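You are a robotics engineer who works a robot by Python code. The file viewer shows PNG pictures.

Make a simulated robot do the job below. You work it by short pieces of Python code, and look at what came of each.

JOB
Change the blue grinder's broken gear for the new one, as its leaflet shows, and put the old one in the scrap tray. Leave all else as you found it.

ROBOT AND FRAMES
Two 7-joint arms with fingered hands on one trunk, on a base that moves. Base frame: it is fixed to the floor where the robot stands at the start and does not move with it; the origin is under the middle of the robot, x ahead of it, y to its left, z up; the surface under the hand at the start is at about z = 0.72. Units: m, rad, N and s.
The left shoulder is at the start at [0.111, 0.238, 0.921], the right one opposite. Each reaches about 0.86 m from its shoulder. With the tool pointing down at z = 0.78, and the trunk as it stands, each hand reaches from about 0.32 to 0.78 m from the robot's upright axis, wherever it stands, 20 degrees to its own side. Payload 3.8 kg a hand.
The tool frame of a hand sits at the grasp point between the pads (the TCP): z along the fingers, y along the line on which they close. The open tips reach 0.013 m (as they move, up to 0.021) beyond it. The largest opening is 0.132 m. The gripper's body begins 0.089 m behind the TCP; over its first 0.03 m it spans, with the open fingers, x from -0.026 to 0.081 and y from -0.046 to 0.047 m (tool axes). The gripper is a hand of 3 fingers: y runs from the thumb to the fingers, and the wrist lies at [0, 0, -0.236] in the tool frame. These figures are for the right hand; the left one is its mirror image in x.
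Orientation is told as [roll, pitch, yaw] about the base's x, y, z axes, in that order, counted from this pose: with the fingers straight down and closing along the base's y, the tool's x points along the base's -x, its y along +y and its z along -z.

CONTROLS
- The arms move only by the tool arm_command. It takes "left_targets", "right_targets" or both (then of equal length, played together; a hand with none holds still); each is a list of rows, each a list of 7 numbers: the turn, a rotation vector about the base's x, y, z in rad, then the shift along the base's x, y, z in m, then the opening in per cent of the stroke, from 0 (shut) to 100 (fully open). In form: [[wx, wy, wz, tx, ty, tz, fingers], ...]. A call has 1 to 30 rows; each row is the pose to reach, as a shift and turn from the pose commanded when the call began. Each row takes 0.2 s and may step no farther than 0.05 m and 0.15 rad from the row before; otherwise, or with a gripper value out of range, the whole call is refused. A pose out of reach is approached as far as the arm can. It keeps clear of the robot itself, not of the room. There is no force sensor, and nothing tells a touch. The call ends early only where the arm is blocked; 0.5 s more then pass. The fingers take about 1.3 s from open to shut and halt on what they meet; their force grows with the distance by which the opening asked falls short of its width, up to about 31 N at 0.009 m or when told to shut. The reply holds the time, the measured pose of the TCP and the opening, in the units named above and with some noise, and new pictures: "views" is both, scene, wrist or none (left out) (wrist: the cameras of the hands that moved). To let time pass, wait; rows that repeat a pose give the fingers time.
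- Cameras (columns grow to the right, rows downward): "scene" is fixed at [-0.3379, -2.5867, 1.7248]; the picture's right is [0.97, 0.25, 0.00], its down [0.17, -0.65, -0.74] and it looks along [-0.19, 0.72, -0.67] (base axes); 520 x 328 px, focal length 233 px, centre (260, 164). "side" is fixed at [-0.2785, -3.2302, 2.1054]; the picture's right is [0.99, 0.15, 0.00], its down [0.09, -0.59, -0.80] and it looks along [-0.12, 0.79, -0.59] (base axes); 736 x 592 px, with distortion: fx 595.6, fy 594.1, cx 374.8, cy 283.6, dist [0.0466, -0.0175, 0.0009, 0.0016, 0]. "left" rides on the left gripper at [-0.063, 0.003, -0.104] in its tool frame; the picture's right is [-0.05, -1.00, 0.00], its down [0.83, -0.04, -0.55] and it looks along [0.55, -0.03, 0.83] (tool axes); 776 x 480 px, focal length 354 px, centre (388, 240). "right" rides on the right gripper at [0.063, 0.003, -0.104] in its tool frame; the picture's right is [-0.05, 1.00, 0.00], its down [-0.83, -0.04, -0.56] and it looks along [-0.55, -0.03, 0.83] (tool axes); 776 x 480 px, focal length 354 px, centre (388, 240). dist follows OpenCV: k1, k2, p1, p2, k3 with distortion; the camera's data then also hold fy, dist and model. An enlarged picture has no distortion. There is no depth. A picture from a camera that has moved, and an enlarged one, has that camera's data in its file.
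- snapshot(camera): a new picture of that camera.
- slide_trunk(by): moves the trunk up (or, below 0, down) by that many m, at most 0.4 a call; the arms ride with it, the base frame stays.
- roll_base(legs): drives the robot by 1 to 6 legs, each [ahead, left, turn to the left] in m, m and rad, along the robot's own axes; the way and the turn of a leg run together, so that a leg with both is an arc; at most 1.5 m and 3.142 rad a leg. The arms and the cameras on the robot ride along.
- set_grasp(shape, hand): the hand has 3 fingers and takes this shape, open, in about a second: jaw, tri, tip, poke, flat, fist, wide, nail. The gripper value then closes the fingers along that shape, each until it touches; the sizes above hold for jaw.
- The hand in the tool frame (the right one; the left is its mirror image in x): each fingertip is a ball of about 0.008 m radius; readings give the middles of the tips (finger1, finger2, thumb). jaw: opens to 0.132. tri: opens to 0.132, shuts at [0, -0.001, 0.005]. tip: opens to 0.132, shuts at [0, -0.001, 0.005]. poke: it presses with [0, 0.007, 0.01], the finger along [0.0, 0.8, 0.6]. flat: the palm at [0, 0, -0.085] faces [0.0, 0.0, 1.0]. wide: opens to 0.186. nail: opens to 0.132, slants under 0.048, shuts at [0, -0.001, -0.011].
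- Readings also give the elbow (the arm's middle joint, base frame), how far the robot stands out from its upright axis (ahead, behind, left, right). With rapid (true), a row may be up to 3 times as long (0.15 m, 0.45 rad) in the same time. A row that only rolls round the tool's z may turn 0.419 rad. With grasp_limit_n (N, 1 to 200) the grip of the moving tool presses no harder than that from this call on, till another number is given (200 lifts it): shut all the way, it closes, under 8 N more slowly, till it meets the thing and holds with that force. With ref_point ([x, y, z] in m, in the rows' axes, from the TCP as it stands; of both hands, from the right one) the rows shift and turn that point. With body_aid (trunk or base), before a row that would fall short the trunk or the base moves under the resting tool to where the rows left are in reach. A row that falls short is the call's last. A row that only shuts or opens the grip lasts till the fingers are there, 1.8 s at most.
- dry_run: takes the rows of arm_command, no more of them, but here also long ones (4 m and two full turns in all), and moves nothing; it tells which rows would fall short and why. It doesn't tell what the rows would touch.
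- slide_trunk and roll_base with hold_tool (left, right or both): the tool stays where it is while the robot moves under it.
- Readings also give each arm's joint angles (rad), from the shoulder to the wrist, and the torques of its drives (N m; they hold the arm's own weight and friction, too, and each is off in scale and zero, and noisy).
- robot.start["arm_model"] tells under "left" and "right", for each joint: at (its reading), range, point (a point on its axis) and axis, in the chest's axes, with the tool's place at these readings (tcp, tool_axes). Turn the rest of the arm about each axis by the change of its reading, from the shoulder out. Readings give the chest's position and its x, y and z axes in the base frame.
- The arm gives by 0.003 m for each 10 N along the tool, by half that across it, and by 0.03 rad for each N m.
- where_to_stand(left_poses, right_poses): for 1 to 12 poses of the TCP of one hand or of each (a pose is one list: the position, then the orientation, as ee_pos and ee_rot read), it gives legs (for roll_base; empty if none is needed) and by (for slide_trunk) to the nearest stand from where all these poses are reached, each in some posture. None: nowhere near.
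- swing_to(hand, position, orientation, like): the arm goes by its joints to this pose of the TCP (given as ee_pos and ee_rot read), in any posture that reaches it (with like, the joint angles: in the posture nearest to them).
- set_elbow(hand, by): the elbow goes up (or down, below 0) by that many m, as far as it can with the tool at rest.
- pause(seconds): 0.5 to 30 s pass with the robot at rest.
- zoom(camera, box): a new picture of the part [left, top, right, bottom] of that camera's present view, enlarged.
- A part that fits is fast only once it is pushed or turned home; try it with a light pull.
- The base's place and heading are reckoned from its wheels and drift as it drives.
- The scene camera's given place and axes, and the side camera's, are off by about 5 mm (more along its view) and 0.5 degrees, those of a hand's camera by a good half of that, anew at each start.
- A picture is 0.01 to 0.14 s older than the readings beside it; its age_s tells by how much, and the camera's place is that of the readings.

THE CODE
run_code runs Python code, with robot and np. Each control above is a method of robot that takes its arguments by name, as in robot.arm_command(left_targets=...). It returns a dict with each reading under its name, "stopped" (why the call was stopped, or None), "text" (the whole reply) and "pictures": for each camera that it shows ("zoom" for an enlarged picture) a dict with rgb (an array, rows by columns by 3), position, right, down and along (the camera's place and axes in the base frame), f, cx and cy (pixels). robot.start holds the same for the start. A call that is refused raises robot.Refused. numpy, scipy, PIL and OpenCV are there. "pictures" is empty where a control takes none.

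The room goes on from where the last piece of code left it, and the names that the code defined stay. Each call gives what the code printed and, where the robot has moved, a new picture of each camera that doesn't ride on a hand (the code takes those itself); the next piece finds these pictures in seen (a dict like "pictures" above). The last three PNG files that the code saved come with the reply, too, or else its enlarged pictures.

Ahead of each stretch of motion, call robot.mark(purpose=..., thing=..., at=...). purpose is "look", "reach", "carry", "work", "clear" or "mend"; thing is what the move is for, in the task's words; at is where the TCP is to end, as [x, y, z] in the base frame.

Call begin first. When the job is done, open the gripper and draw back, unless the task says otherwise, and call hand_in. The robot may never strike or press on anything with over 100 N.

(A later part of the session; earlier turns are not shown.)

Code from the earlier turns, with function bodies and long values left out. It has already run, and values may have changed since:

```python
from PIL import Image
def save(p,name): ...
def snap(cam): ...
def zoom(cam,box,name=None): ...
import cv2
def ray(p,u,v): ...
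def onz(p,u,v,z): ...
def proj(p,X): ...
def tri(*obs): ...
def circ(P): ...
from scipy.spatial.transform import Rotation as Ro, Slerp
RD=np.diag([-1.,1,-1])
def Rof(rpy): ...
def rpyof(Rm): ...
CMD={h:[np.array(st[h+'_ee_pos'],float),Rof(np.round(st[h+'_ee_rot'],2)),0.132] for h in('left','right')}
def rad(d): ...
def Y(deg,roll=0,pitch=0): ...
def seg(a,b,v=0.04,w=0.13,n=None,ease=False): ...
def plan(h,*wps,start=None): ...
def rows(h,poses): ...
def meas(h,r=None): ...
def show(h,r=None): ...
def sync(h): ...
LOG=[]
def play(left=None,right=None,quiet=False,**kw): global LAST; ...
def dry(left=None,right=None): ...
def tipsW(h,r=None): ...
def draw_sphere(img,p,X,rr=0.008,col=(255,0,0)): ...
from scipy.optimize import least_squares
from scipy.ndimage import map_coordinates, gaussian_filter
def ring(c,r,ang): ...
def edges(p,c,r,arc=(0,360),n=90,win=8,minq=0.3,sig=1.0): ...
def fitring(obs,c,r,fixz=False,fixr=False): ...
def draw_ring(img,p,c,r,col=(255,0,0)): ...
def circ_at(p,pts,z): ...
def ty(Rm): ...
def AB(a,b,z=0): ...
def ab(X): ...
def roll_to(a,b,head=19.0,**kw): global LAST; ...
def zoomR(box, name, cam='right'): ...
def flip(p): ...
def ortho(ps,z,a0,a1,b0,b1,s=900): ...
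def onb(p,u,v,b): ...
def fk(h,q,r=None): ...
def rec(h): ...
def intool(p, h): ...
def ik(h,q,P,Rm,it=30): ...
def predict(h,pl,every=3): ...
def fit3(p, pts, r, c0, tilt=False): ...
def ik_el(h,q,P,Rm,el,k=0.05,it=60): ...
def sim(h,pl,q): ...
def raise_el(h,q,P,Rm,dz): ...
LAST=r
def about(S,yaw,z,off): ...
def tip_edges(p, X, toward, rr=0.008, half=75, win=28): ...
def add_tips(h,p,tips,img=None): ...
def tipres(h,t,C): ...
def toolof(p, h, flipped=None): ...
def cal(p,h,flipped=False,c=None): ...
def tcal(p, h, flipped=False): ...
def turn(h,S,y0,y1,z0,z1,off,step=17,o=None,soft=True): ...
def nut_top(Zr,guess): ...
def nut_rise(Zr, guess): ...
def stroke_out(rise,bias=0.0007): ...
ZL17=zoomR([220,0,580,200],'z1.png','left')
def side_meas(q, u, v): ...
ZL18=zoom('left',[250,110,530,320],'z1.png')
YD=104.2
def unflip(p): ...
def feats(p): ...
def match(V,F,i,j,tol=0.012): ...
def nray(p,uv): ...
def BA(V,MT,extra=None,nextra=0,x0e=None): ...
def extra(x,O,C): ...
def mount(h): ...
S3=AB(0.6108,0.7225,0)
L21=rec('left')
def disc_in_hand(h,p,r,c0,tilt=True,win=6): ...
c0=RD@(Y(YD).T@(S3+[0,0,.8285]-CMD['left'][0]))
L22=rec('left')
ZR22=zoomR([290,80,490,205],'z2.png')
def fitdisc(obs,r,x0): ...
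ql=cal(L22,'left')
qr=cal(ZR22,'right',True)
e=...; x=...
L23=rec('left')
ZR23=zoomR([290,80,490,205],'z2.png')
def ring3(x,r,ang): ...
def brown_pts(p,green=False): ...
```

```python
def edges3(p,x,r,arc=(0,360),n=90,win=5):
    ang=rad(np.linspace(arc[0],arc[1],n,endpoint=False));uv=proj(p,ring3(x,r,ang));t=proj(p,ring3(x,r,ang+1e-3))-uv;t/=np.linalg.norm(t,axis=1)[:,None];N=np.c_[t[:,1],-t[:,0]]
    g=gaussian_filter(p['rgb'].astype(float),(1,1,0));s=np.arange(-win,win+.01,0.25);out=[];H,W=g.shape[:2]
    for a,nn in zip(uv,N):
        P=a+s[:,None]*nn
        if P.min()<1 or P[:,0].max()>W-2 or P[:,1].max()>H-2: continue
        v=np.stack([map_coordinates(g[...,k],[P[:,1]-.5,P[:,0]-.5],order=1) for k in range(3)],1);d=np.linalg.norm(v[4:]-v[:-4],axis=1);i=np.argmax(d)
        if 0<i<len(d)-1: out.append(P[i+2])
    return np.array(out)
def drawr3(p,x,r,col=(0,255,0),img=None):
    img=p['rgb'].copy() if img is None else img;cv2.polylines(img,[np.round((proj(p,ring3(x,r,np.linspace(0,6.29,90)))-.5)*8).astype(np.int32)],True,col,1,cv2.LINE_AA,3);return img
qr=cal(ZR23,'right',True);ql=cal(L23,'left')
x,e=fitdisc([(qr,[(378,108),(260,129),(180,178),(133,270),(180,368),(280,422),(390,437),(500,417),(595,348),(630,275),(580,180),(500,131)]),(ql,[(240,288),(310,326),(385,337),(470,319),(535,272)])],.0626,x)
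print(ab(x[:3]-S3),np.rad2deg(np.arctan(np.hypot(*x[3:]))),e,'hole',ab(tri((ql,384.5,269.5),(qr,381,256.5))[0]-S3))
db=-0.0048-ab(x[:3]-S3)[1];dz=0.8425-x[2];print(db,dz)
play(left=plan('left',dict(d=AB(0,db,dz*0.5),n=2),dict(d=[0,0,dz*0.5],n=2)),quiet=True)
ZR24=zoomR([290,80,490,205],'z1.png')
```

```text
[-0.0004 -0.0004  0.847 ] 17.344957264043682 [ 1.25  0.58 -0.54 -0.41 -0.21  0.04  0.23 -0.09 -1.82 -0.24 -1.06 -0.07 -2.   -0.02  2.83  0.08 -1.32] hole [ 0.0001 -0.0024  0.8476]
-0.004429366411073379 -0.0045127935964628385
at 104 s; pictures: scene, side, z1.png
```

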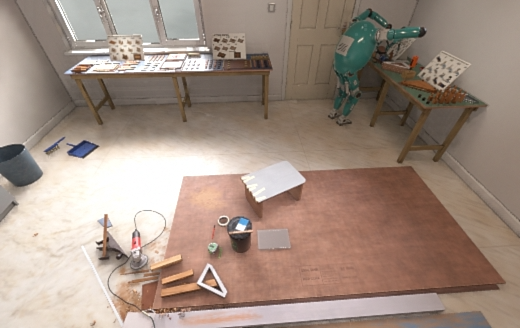

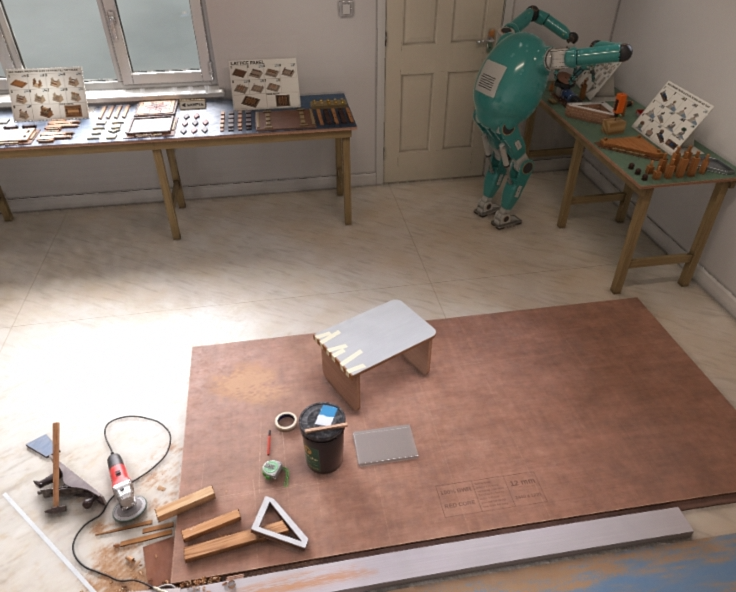

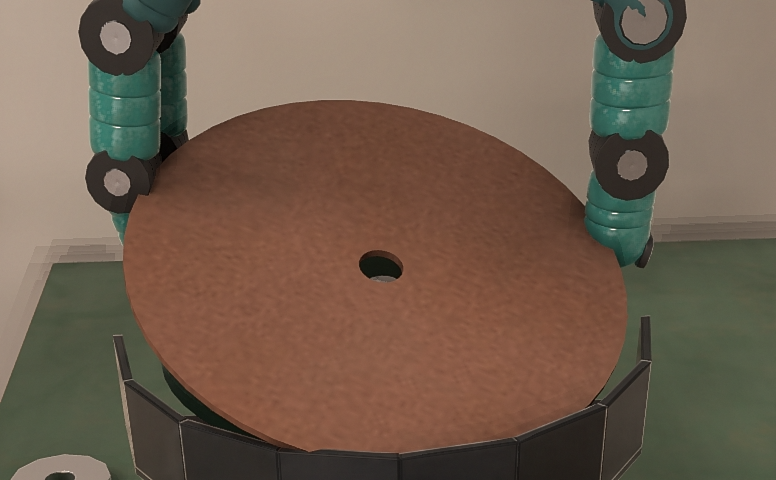

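```python
L24=snap('left');print(LAST['left_fingertips'],LAST['left_width']);save(L24,'z3.png')
play(left=plan('left',dict(o=0.132,n=3)))
L25=rec('left');save(L25,'l.png');ZR25=zoomR([290,80,490,205],'z1.png')
```

```text
[[-0.012, 0.055, 0.0069], [0.0111, 0.0597, 0.005], [0.0006, -0.061, 0.0045]] 0.1019
left t 105.5 pos [0.3382 0.9002 0.8491] rpy [  0.1  -0.1 104. ] err mm [ 0.8  0.8 -0.7] rot [ 0.1  0.1 -0.2] w 0.1317
   q [2.168, 0.913, -1.909, 1.609, -1.248, 1.117, 0.579] tq [21.09, 3.13, 7.6, -0.9, -0.02, 0.02, -0.03] elb [0.0716, 0.9621, 1.2107] 
   tips [[-0.0124, 0.0743, 0.005], [0.0118, 0.0745, 0.0047], [0.0006, -0.0749, 0.0043]]
at 106 s; pictures: scene, side, z3.png, l.png, z1.png
```

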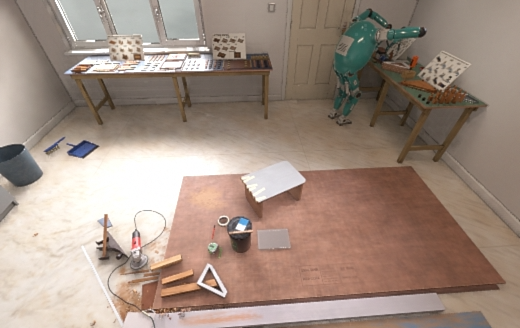

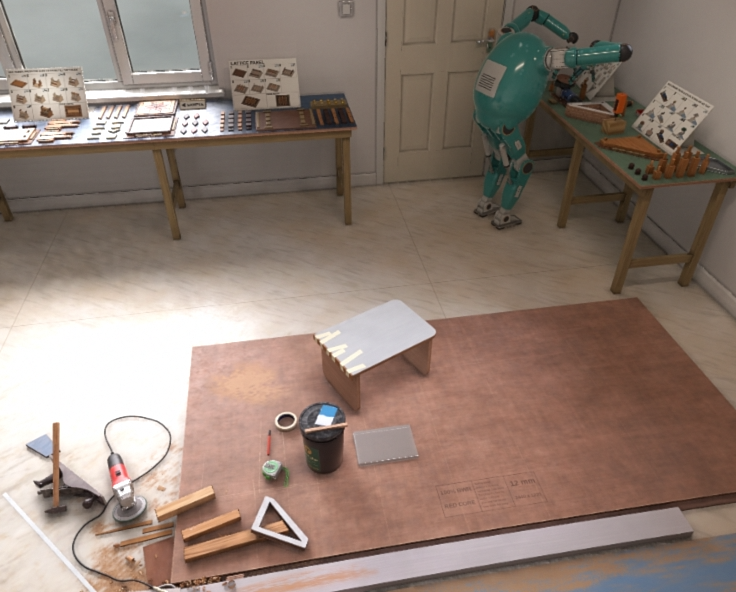

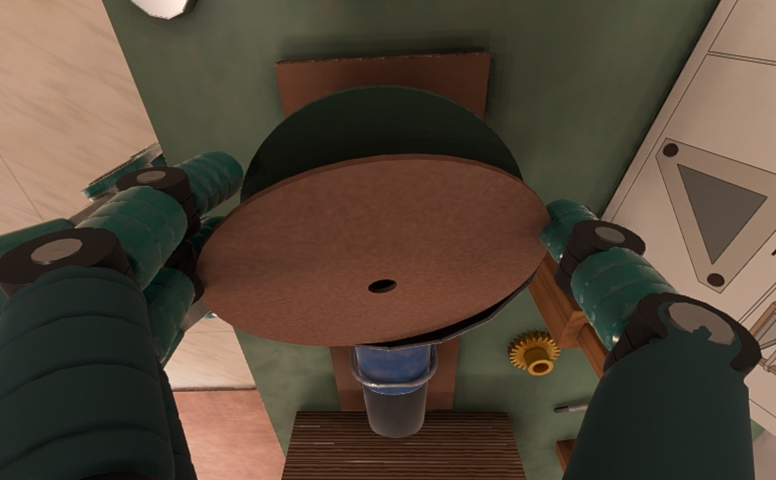

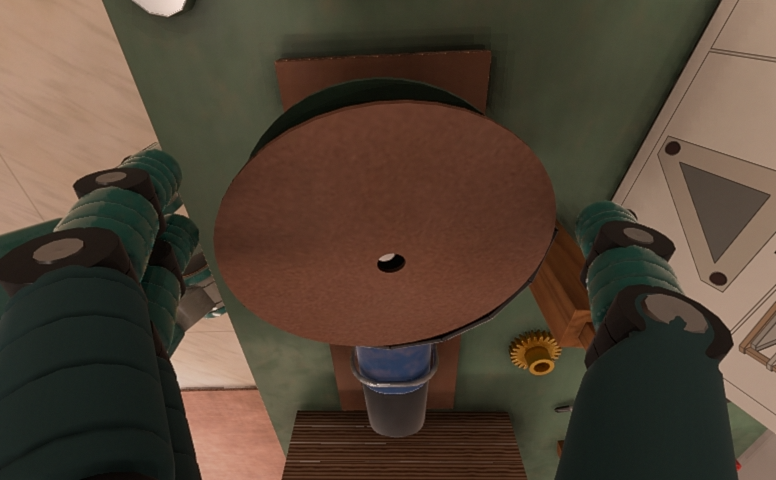

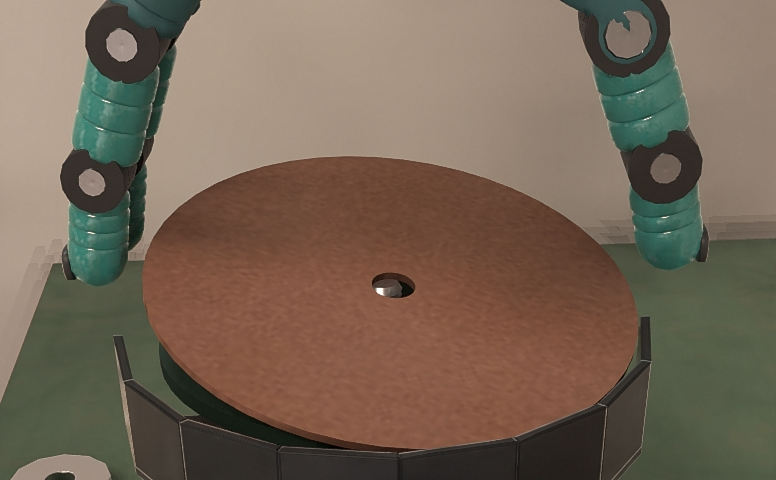

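```python
qr=cal(ZR25,'right',True);ZL25=zoom('left',[180,80,590,360]);ql=cal(ZL25,'left');qf=cal(L25,'left')
hole,e=tri((qf,391,263),(qr,393.5,286));print(ab(hole-S3),e)
x,e=fitdisc([(qr,[(352,156),(250,172),(175,210),(143,280),(500,181),(590,232),(636,300)]),(qf,[(215,235),(240,298),(300,335),(375,346),(460,328),(530,275),(555,210)])],.0626,np.r_[hole,0,0])
for it in range(2):
    def far(p,x):
        d=(x[:3]-p['position']);a=np.rad2deg(np.arctan2(d[1],d[0]));return (a-65,a+65)
    er=edges3(qr,x,.0626,far(qr,x),40,4);el=edges3(ql,x,.0626,far(ql,x),40,4)
    x,e=fitdisc([(qr,er),(ql,el)],.0626,x)
n_=np.r_[x[3:],1];n_/=np.linalg.norm(n_)
print(ab(x[:3]-S3),ab(n_),np.rad2deg(np.arccos(n_[2])),np.median(abs(e)))
Image.fromarray(np.hstack([drawr3(qr,x,.0626),drawr3(ql,x,.0626)])).save('z1.png')
XB=x
```

```text
[ 0.0028 -0.0042  0.8405] [0.0004, 0.0004]
[ 0.0024 -0.0031  0.8408] [ 0.1075 -0.1907  0.9757] 12.645631302969202 0.2
at 106 s; pictures: z1.png
```

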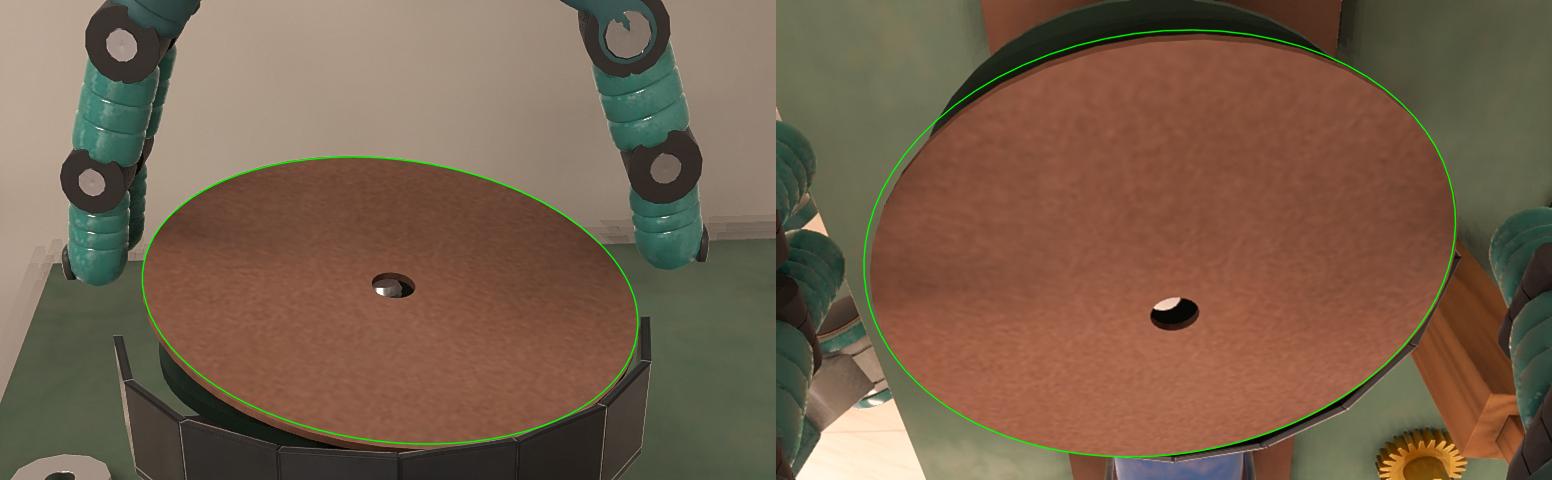

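```python
cD=S3+AB(0.0028,-0.004,0.8397)
def frame(n,ydir):
    z=-np.array(n)/np.linalg.norm(n);y=np.array(ydir)-z*(z@ydir);y/=np.linalg.norm(y);return np.c_[np.cross(y,z),y,z]
Rg=frame(n_,AB(np.cos(rad(197)),np.sin(rad(197))))
Pg=cD-Rg@np.array([0,0.0003,0.0047])
pl=plan('left',dict(p=Pg,R=Rg,n=6,ease=True))
TO=np.array([[-0.012,0.074,0.005],[0.012,0.074,0.005],[0,-0.075,0.004]])
for P,Rm,w in pl:
    T=TO@Rm.T+P;d=T-cD;h=d@n_;rr=np.linalg.norm(d-h[:,None]*n_,axis=1)
    print('gap mm',((rr-0.0626-0.008)*1e3).round(1),'height',(h*1e3).round(1),'z',T[:,2].round(4))
robot.mark(purpose='mend',thing='brown disc (centred grip)',at=list(Pg))
play(left=pl)
L26=rec('left');save(L26,'l.png');ZR26=zoomR([290,80,490,205],'z1.png')
```

```text
gap mm [12.3  6.6  4. ] height [-9.8 -5.7  9.8] z [0.845  0.8447 0.8449]
gap mm [9.4 4.5 4.9] height [-7.6 -4.3  7.7] z [0.8455 0.8442 0.8429]
gap mm [6.4 2.9 5.5] height [-5.  -2.7  5.1] z [0.8458 0.8433 0.8405]
gap mm [4.6 2.7 5.5] height [-2.6 -1.3  2.8] z [0.8458 0.842  0.8386]
gap mm [4.1 3.5 5. ] height [-0.9 -0.6  1.3] z [0.8455 0.8408 0.8374]
gap mm [4.1 4.1 4.7] height [-0.3 -0.3  0.7] z [0.8454 0.8402 0.8369]
left t 107.1 pos [0.3472 0.8789 0.8446] rpy [  2.9 -12.4 126.3] err mm [-0.1  0.3  0.3] rot [-0.   0.2  0.3] w 0.1322
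   q [2.236, 0.686, -1.998, 1.477, -1.203, 1.255, 1.04] tq [21.69, 3.31, 6.96, -1.54, -0.08, 0.24, -0.05] elb [0.1325, 0.9167, 1.214] 
   tips [[-0.0124, 0.0743, 0.005], [0.0118, 0.0745, 0.0047], [0.0006, -0.0749, 0.0043]]
at 107 s; pictures: scene, side, l.png, z1.png
```

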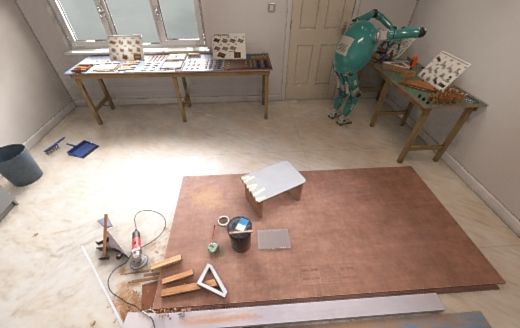

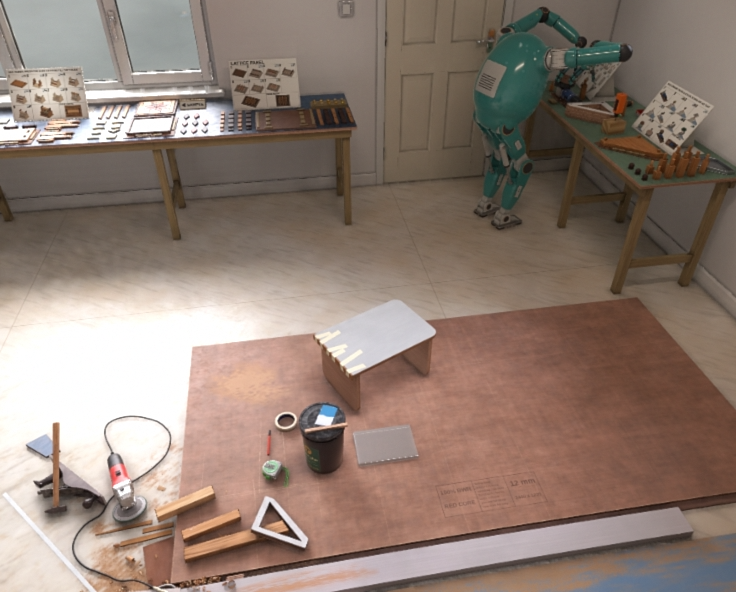

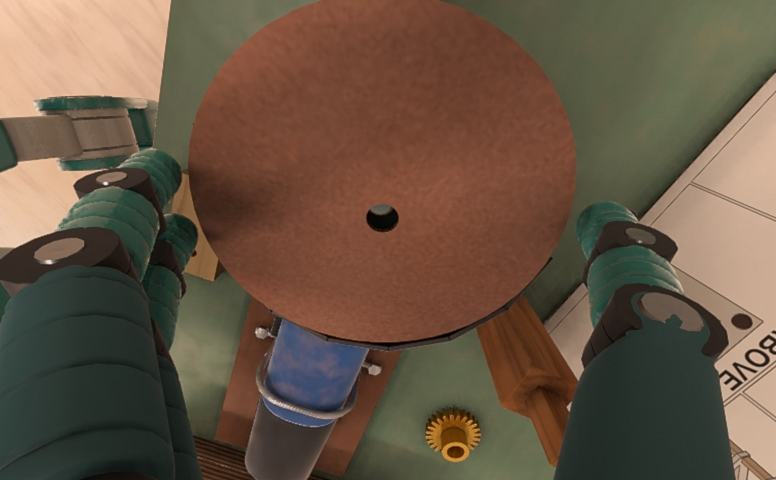

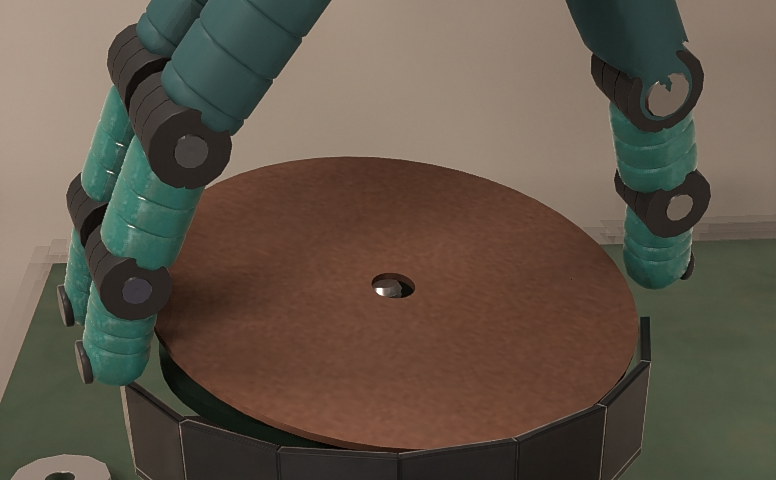

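```python
def dih(h,p,r,x0,skip=()):
    q=tcal(p,h);x=np.array(x0,float)
    for win in(7,3):
        e=np.vstack([edges3(q,x,r,a,40,win) for a in((-65,65),(115,245))]);x,res=fitdisc([(q,e)],r,x)
    print('  in hand mm',(x[:3]*1e3).round(1),'tilt',np.rad2deg(x[3:]).round(1),'res',np.median(abs(res)));return x
x0=dih('left',L26,.0626,[0,0,-.0035,0,0])
play(left=plan('left',dict(o=0.10,n=1)),grasp_limit_n=5)
x1=dih('left',snap('left'),.0626,x0)
play(left=plan('left',dict(d=[0,0,0.008],n=3,ease=True)))
L27=rec('left');x2=dih('left',L27,.0626,x1);save(L27,'l.png');ZR27=zoomR([290,80,490,205],'z1.png')
```

```text
in hand mm [-0.6  0.8 -3.7] tilt [-0.7  0. ] res 0.07
left t 108.2 pos [0.347  0.8788 0.8446] rpy [  2.8 -12.4 126.1] err mm [-0.3  0.2  0.3] rot [-0.   0.1  0.1] w 0.1192
   q [2.236, 0.686, -1.998, 1.478, -1.203, 1.255, 1.038] tq [22.36, 3.93, 6.48, -1.84, -0.2, 0.12, 0.0] elb [0.1314, 0.9144, 1.2134] 
   tips [[-0.0123, 0.0662, 0.0067], [0.0124, 0.0659, 0.0066], [-0.0003, -0.0684, 0.0048]]
  in hand mm [-0.1 -1.2 -3.6] tilt [-0.8 -0.8] res 0.07500000000000001
left t 109.2 pos [0.3473 0.8796 0.8525] rpy [  2.8 -12.4 126.1] err mm [0.  1.  0.2] rot [-0.   0.1  0.1] w 0.1189
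   q [2.246, 0.695, -1.993, 1.482, -1.197, 1.267, 1.035] tq [23.04, 4.08, 6.82, -1.46, -0.07, 0.23, -0.03] elb [0.1283, 0.9152, 1.218] 
   tips [[-0.0123, 0.0662, 0.0067], [0.0124, 0.0659, 0.0066], [-0.0003, -0.0684, 0.0048]]
  in hand mm [-0.2 -1.1 -3.5] tilt [-1.2 -0.5] res 0.08499999999999999
at 109 s; pictures: scene, side, l.png, z1.png
```

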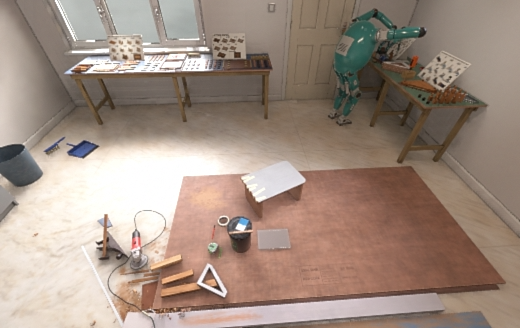

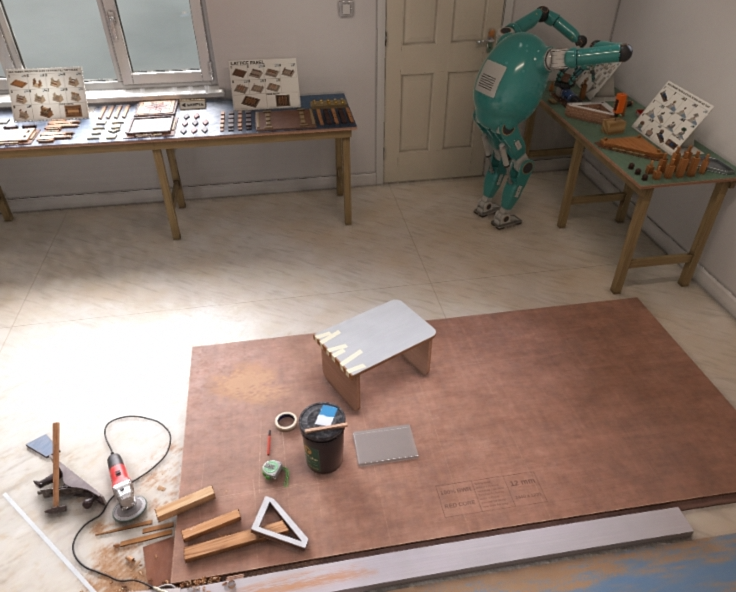

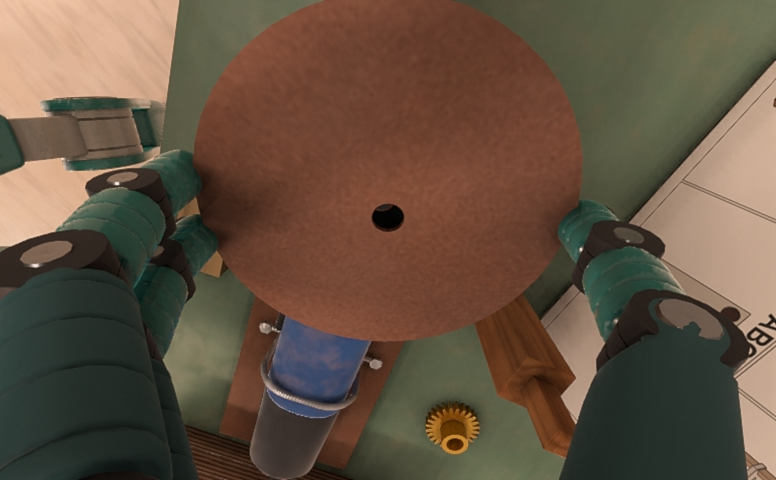

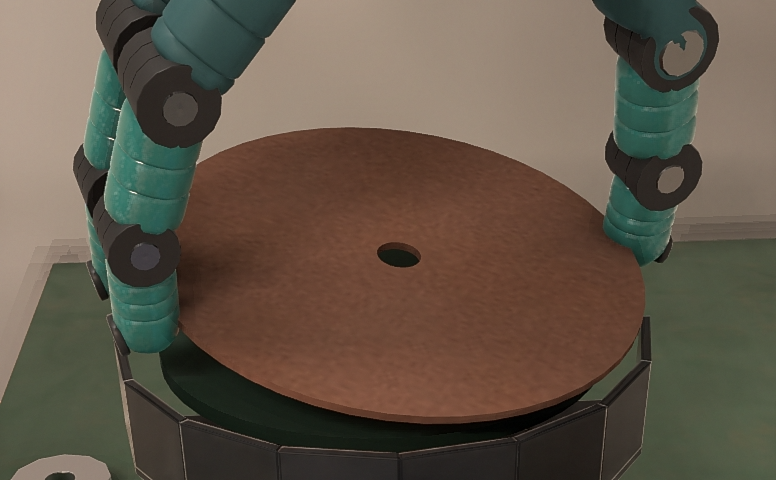

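```python
NUTC=onz(cal(ZL18,'left'),361.5,254,0.732);print(ab(NUTC))
OFFD=(0.0002,-0.0011)
tg=about(NUTC,180,0.80,OFFD)
robot.mark(purpose='carry',thing='brown disc',at=list(np.r_[tg[:2],0.738]))
pl=plan('left',dict(d=AB(-0.005,0.005,0.018),R=Y(132),w=0.1),dict(p=tg+AB(0.012,-0.01,0.06),R=Y(175),v=0.03,w=0.12),dict(p=np.r_[tg[:2],0.765],R=Y(180),v=0.025))
o=sim('left',pl,LAST['left_joint angles']);print(o[o[:,1].argmax()].round(3))
play(left=pl);L28=rec('left');x3=dih('left',L28,.0626,x2);save(L28,'l.png');print(ab(np.array(LAST['left_elbow'])))
```

```text
[0.4979 0.8192 0.732 ]
[ 0.305  0.951  1.207  0.     2.145  1.211 -2.128  1.971 -1.476  0.903  1.948]
left t 112.5 pos [0.2044 0.9341 0.7653] rpy [   0.    -0.3 -180. ] err mm [ 0.5 -1.5  0.3] rot [-0.   0.3  0. ] w 0.1191
   q [2.112, 1.176, -2.175, 1.95, -1.506, 0.843, 1.984] tq [18.19, 2.37, 6.23, 0.07, -0.1, -0.02, 0.03] elb [-0.0109, 0.9971, 1.1969] 
   tips [[-0.0123, 0.0662, 0.0067], [0.0124, 0.0659, 0.0066], [-0.0003, -0.0684, 0.0048]]
  in hand mm [-0.2 -1.2 -3.5] tilt [-1.2 -0.4] res 0.05
[0.3143 0.9463 1.1969]
at 112 s; pictures: scene, side, l.png
```

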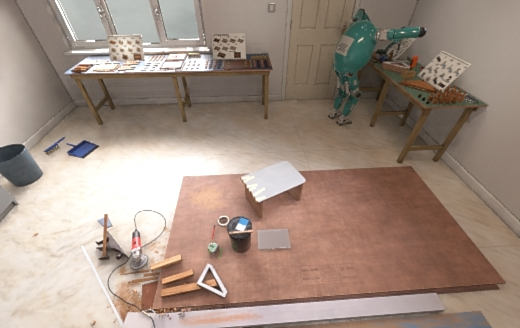

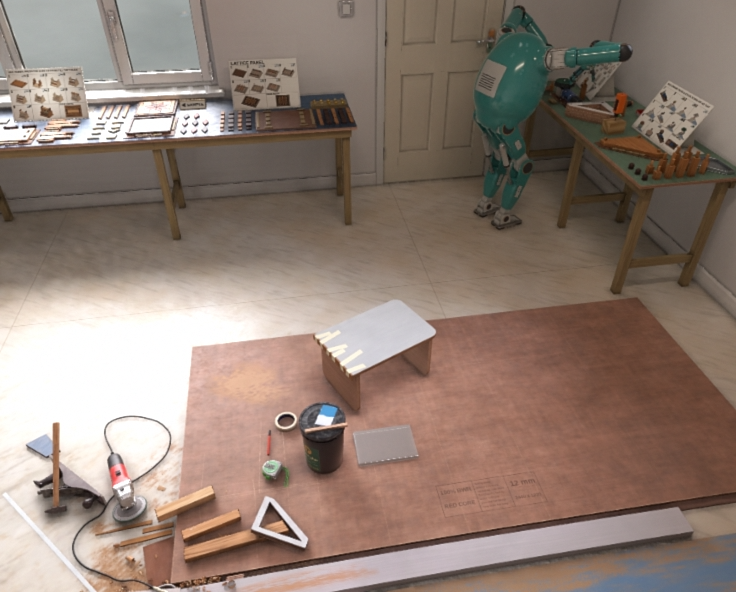

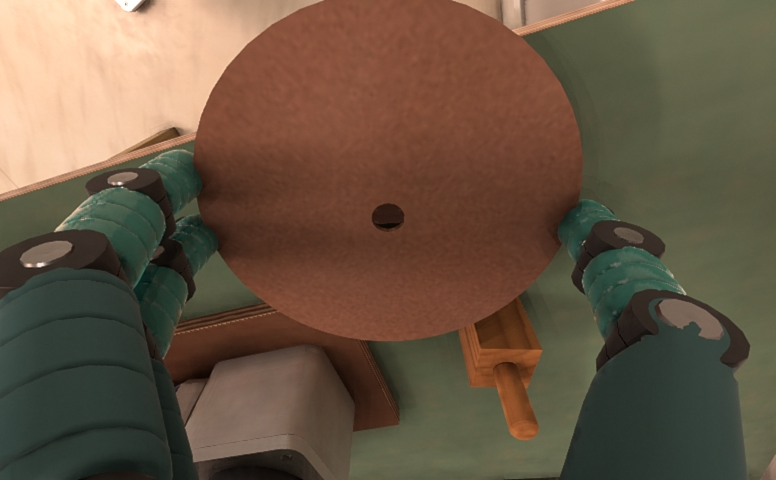

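```python
play(left=plan('left',dict(z=0.7376,v=0.01,ease=True)));x4=dih('left',snap('left'),.0626,x3)
BRPOSE=(CMD['left'][0].copy(),CMD['left'][1].copy())
LOBS=(AB(0.505,0.815,0.80),Y(155,0,14))
robot.mark(purpose='clear',thing='brown disc',at=list(LOBS[0]))
play(left=plan('left',dict(o=0.132,n=1)),quiet=True)
L29=rec('left');x5=dih('left',L29,.0626,x4);save(L29,'z3.png')
pl=plan('left',dict(z=0.765,v=0.015),dict(p=LOBS[0],R=LOBS[1],v=0.02,w=0.1))
o=sim('left',pl,LAST['left_joint angles']);print(o[o[:,1].argmax()].round(3))
play(left=pl);print(ab(np.array(LAST['left_elbow'])))
L30=flip(rec('left'));save(L30,'l.png');ZR30=zoomR([305,125,475,230],'z1.png')
```

```text
left t 113.7 pos [0.2042 0.9342 0.7379] rpy [  -0.2    0.1 -180. ] err mm [ 0.3 -1.4  0.3] rot [ 0.2 -0.1 -0. ] w 0.1191
   q [2.026, 1.15, -2.142, 1.92, -1.574, 0.815, 2.019] tq [17.91, 2.64, 6.77, -0.09, -0.08, 0.0, 0.01] elb [-0.0061, 1.0006, 1.1774] 
   tips [[-0.0123, 0.0662, 0.0067], [0.0124, 0.0659, 0.0066], [-0.0003, -0.0684, 0.0048]]
  in hand mm [-0.2 -1.2 -3.5] tilt [-1.2 -0.5] res 0.06
  in hand mm [-0.1 -0.6 -4.7] tilt [-0.3 -0.2] res 0.1
[ 0.252  0.978  1.201  0.     2.089  1.395 -2.09   2.045 -1.492  0.71   1.42 ]
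left t 116.7 pos [0.2125 0.9342 0.799 ] rpy [  0.1  13.9 154.9] err mm [ 0.4 -0.8 -1. ] rot [ 0.   0.1 -0.1] w 0.1318
   q [2.061, 1.401, -2.054, 2.046, -1.503, 0.728, 1.424] tq [14.66, 2.07, 7.48, -0.18, 0.11, -0.25, -0.01] elb [-0.0835, 1.0082, 1.1964] 
   tips [[-0.0119, 0.0742, 0.0061], [0.0122, 0.0744, 0.0045], [-0.0006, -0.0749, 0.0035]]
[0.2493 0.9805 1.1964]
at 117 s; pictures: scene, side, z3.png, l.png, z1.png
```

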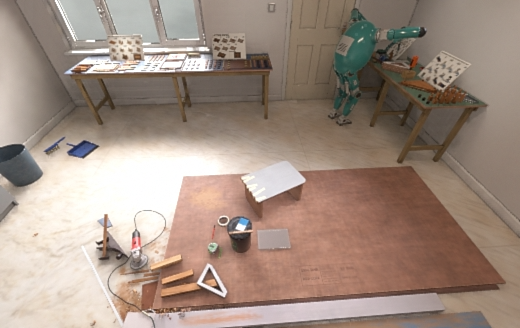

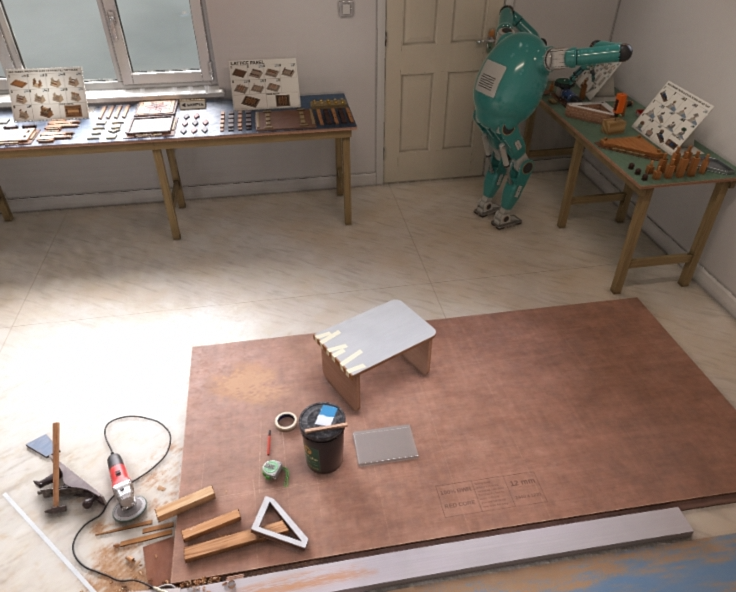

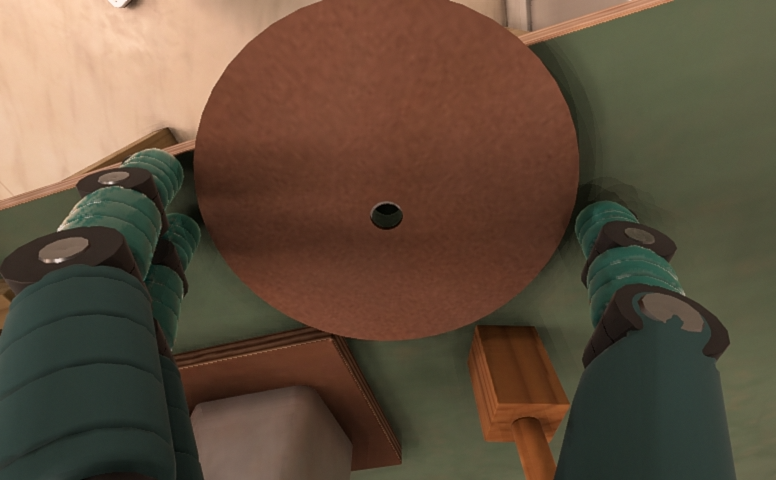

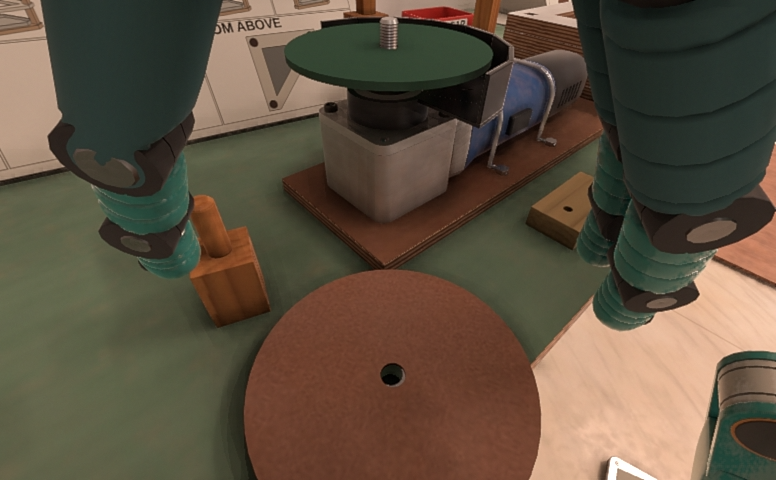

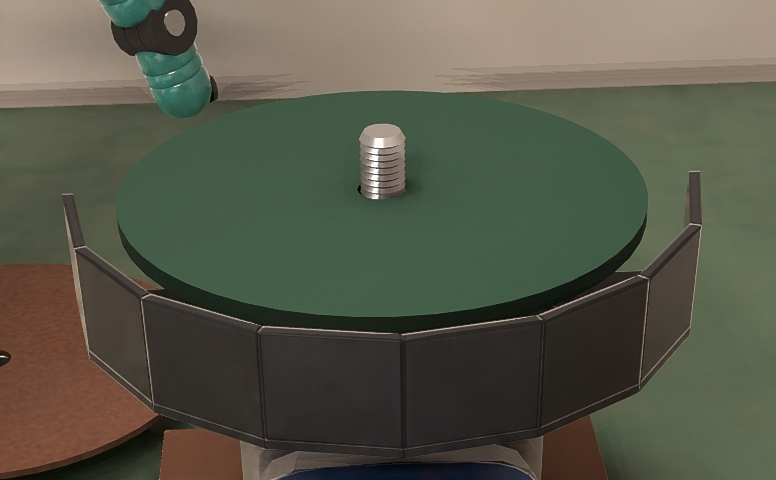

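```python
ZL30=zoomR([275,5,525,150],'z1.png','left');ql=cal(ZL30,'left',True);qr=cal(ZR30,'right',True)
c,r=circ_at(qr,[(117,205),(382,90),(648,200),(385,317),(180,280),(590,277)],.826);er=edges(qr,c,r,n=120,win=3)
c2=np.r_[S3[:2],.826];el=edges(ql,c2,r,n=120,win=5)
c,r,e=fitring([(qr,er),(ql,el)],c,r);print(ab(c-S3),r,e)
for p,ee in((qr,er),(ql,el)): c1,r1,e1=fitring([(p,ee)],c,r,fixz=True);print(ab(c1-S3),r1,e1)
img=ql['rgb'].copy();draw_ring(img,ql,c,r);draw_ring(img,ql,c-[0,0,.004],r,(255,255,0));Image.fromarray(img).save('z2.png')
q=cal(ZL17,'left',True);print([ (n,side_meas(q,u,v)) for n,(u,v) in dict(spt=(318,14),brownTop=(62,66),brownBot=(62,76),greenBot=(84,97),spL=(262,135),spR=(373,135),spLb=(264,168),colL=(226,168),colLb=(230,236)).items()])
img=ZL17['rgb'].copy()
for z,rr in((.8285,.0626),(.826,.0626),(.822,.0576),(.818,.04),(.8047,.015),(.8047,.025),(.787,.025)): draw_ring(img,q,np.r_[S3[:2],z],rr,(255,255,0))
Image.fromarray(img).save('z3.png')
```

```text
[0.0001 0.001  0.8258] 0.05781385670815365 0.17149048857615506
[-0.0002  0.0011  0.8258] 0.05793388253654085 0.12095439811209141
[0.0006 0.0011 0.8258] 0.0575404997440725 0.16959845384202296
[('spt', (np.float64(0.0002), np.float64(0.8415))), ('brownTop', (np.float64(0.0625), np.float64(0.8303))), ('brownBot', (np.float64(0.0629), np.float64(0.8283))), ('greenBot', (np.float64(0.0588), np.float64(0.8238))), ('spL', (np.float64(0.0155), np.float64(0.8144))), ('spR', (np.float64(0.0141), np.float64(0.8147))), ('spLb', (np.float64(0.0154), np.float64(0.8063))), ('colL', (np.float64(0.0256), np.float64(0.8065))), ('colLb', (np.float64(0.0259), np.float64(0.7889)))]
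at 117 s; pictures: z1.png, z2.png, z3.png
```

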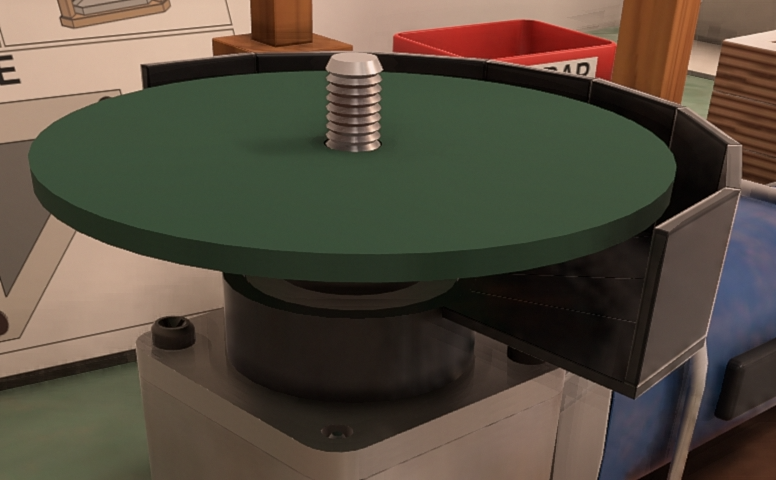

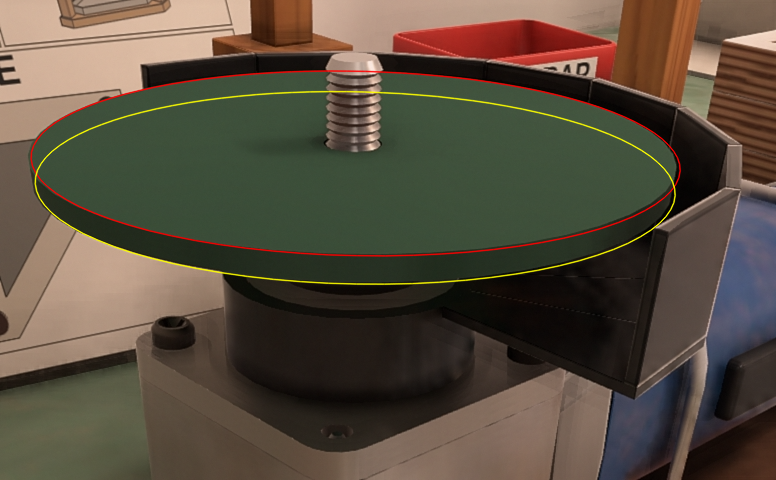

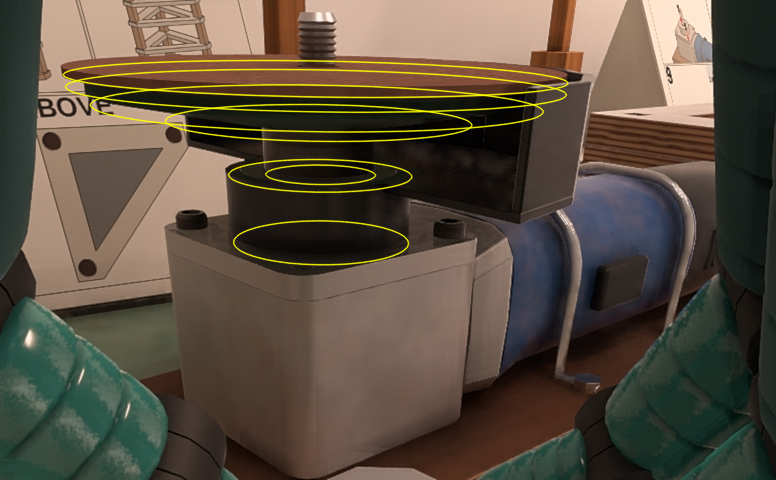

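```python
def chord_pose(rho=0.0642,bt=0.0122,bn=0.0112,zt=0.8232,zn=0.8225,zf=0.8260):
    def f(x):
        Rm=Ro.from_rotvec(x[3:6]).as_matrix()@Y(104,0,-9);T=np.array([[0.012,x[6],0.0058],[-0.012,x[7],0.0058],[0,-x[8],0.0046]])@Rm.T+x[:3]-S3
        A=np.array([ab(t) for t in T]);r=np.hypot(A[:,0],A[:,1])
        return np.r_[r-rho,A[0,1]-bn,A[2,1]-bt,A[0,2]-zn,A[1,2]-zf,A[2,2]-zt,(x[6]+x[7])/2-x[8]]*1e3
    s=least_squares(f,np.r_[S3+AB(0,.017,.829),0,0,0,.064,.06,.062],x_scale=1e-3)
    return s.x[:3],Ro.from_rotvec(s.x[3:6]).as_matrix()@Y(104,0,-9),s.x[6:]
Pc,Rc,ys=chord_pose();print(ab(Pc-S3),np.rad2deg(rpyof(Rc)),ys)
# bring my book-keeping of the right hand's aim into line with its readings
errs=[np.array(l['right_ee_pos'])-CMD['right'][0] for l in LOG[-25:]];u=np.unique(np.round(errs,5),axis=0);print(u.mean(0)*1e3,len(u),(toolof(ZR30,'right',True)[0]-CMD['right'][0])*1e3)
pl=plan('right',dict(p=AB(0.605,0.66,0.895),R=Y(106,0,-12),v=0.045),dict(p=Pc+[0,0,0.035],R=Rc,o=0.128,v=0.03))
predict('right',pl,3);dry(right=pl+plan('right',dict(p=Pc),start=pl[-1]))
```

```text
[0.0022 0.0167 0.8289] [  1.0603  -8.6888 103.9849] [0.0646 0.0577 0.0611]
[-0.0487 -0.7588  1.775 ] 16 [-0.446 -0.116  1.5  ]
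0 [0.6012 0.5325 0.8988] [ 1.91  1.11 -1.42  2.07  1.61 -1.11 -1.39] elb [0.615 0.164 1.165] 0.0000
3 [0.605 0.66  0.895] [ 2.02  0.65 -1.44  1.6   1.65 -1.24 -1.36] elb [0.617 0.314 1.16 ] 0.0000
6 [0.613  0.7392 0.8639] [ 2.03  0.33 -1.47  1.12  1.7  -1.29 -1.5 ] elb [0.582 0.408 1.133] 0.0000
every row is in reach
right fingertips at the last pose, as now bent (base frame): [[0.269, 0.869, 0.824], [0.264, 0.892, 0.827], [0.412, 0.917, 0.825]]
at 117 s; pictures: scene, side
```

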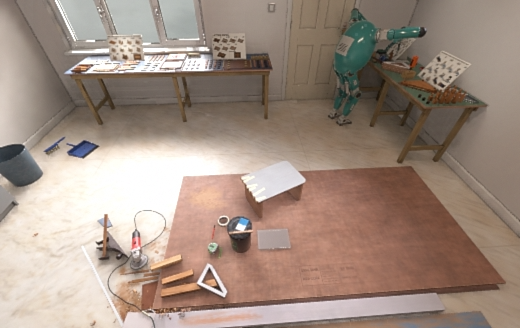

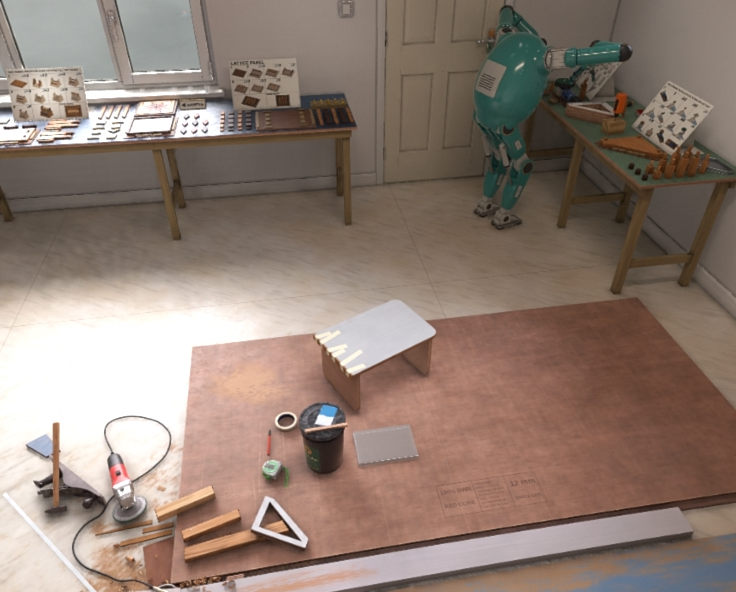

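```python
CMD['right'][0]=CMD['right'][0]+np.array([-0.0001,-0.0007,0.0015])
robot.mark(purpose='reach',thing='green disc',at=list(Pc))
pl=plan('right',dict(p=AB(0.605,0.66,0.895),R=Y(106,0,-12),v=0.045),dict(p=Pc+[0,0,0.03],R=Rc,o=0.128,v=0.03))
play(right=pl)
R31=rec('right');save(flip(R31),'r.png');ZL31=zoomR([255,0,555,170],'z1.png','left')
def seen_disc(h,p,c,r,win=5):
    # disc's centre in the world as it follows from the hand's aim (free of reading noise)
    q=tcal(p,h);P,Rm=CMD[h][0],CMD[h][1];Q=dict(q);A=Rm@RD
    Q['position']=P+A@q['position']
    for k in('right','down','along'): Q[k]=A@q[k]
    return Q
def aim(p,h,flipped=False):
    q=tcal(p,h,flipped);P,Rm=CMD[h][0],CMD[h][1];Q=dict(q);A=Rm@RD;Q['position']=P+A@q['position']
    for k in('right','down','along'): Q[k]=A@q[k]
    return Q
for Q in (aim(R31,'right'),cal(R31,'right')):
    x=np.r_[S3[:2],.826,0,0]
    for win in(6,3):
        e=edges3(Q,x,.0577,(109-80,109+80),60,win);e2=edges3(Q,x,.0577,(289-60,289+60),40,win);x,res=fitdisc([(Q,np.vstack([e,e2]))],.0577,x)
    print(ab(x[:3]-S3),np.rad2deg(ab(np.r_[x[3:],0])),np.median(abs(res)))
```

```text
right t 118.6 pos [0.3388 0.897  0.8579] rpy [  1.   -8.7 104.2] err mm [-0.1 -1.5 -1. ] rot [-0.  -0.   0.2] w 0.1297
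   q [2.005, 0.328, -1.44, 1.127, 1.665, -1.3, -1.497] tq [18.55, 8.13, 4.48, -0.58, -0.06, 0.27, 0.32] elb [0.4192, 0.5751, 1.1242] 
   tips [[0.0116, 0.0697, 0.007], [-0.0117, 0.0698, 0.0072], [0.0002, -0.0681, 0.0058]]
[ 0.0006 -0.0009  0.8281] [ 0.1431 -0.3798  0.    ] 0.08
[-0.0002 -0.0003  0.827 ] [-0.0272 -0.4159  0.    ] 0.04
at 119 s; pictures: scene, side, r.png, z1.png
```

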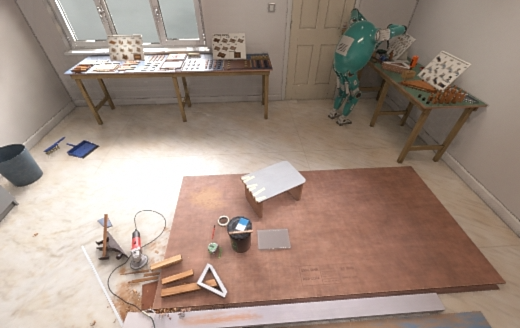

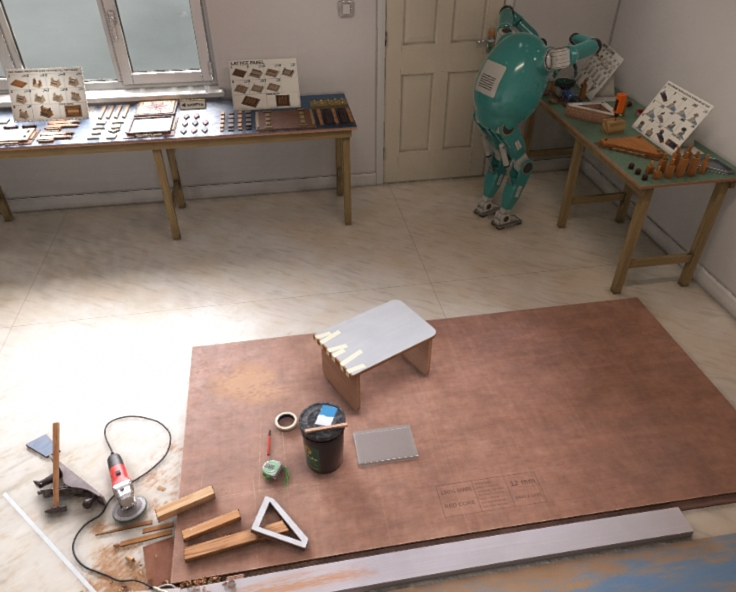

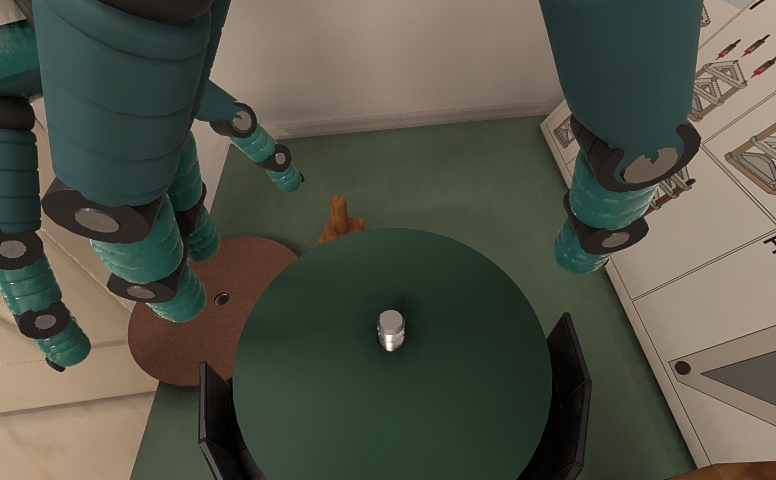

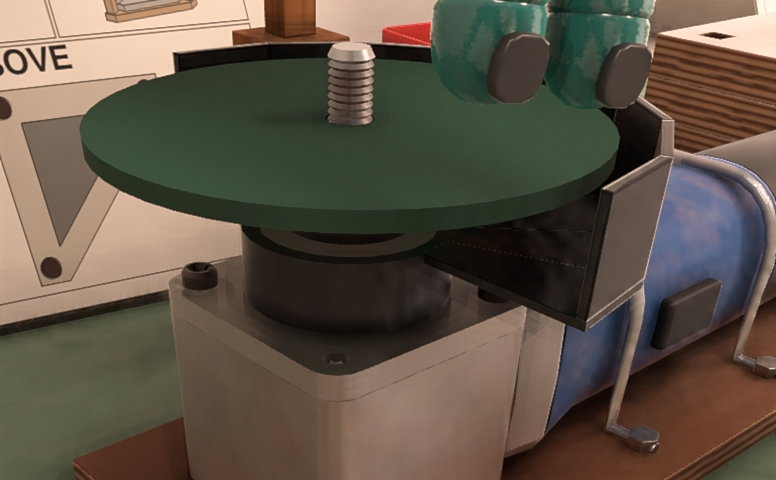

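```python
play(right=plan('right',dict(p=Pc+AB(0.0005,0.0003,0.0022),v=0.01,ease=True)))
R32=rec('right');save(flip(R32),'r.png');ZL32=zoomR([395,10,555,130],'z1.png','left')
print([ab(t-S3) for t in tipsW('right')])
ql=cal(ZL32,'left',True);img=ql['rgb'].copy()
for X in tipsW('right')[:2]: draw_sphere(img,ql,X)
draw_ring(img,ql,np.r_[S3[:2],.826],.0577,(255,255,0));Image.fromarray(img).save('z1.png')
for Q in (aim(R32,'right'),cal(R32,'right')):
    x=np.r_[S3[:2],.827,0,0]
    for win in(6,3):
        e=edges3(Q,x,.0577,(109-65,109+65),60,win);e2=edges3(Q,x,.0577,(289-80,289+80),60,win);x,res=fitdisc([(Q,np.vstack([e,e2]))],.0577,x)
    print(ab(x[:3]-S3),np.rad2deg(ab(np.r_[x[3:],0])),np.median(abs(res)))
```

```text
right t 119.9 pos [0.3391 0.8988 0.8312] rpy [  0.9  -8.8 104.1] err mm [-0.2 -0.1  0.1] rot [ 0.1 -0.2  0.1] w 0.1282
   q [1.981, 0.312, -1.48, 1.117, 1.656, -1.25, -1.499] tq [18.85, 7.82, 4.36, -0.91, -0.08, 0.29, 0.25] elb [0.4178, 0.5762, 1.1106] 
   tips [[0.0117, 0.0717, 0.0055], [-0.0117, 0.0717, 0.0051], [0.0004, -0.073, 0.0036]]
[array([-0.07  ,  0.0122,  0.825 ]), array([-0.068 ,  0.0352,  0.829 ]), array([0.0751, 0.011 , 0.8265])]
[ 0.0006 -0.0008  0.8272] [0.3296 0.0771 0.    ] 0.07
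[ 0.0007 -0.0007  0.8272] [ 0.1179 -0.134   0.    ] 0.07
at 120 s; pictures: scene, side, r.png, z1.png
```

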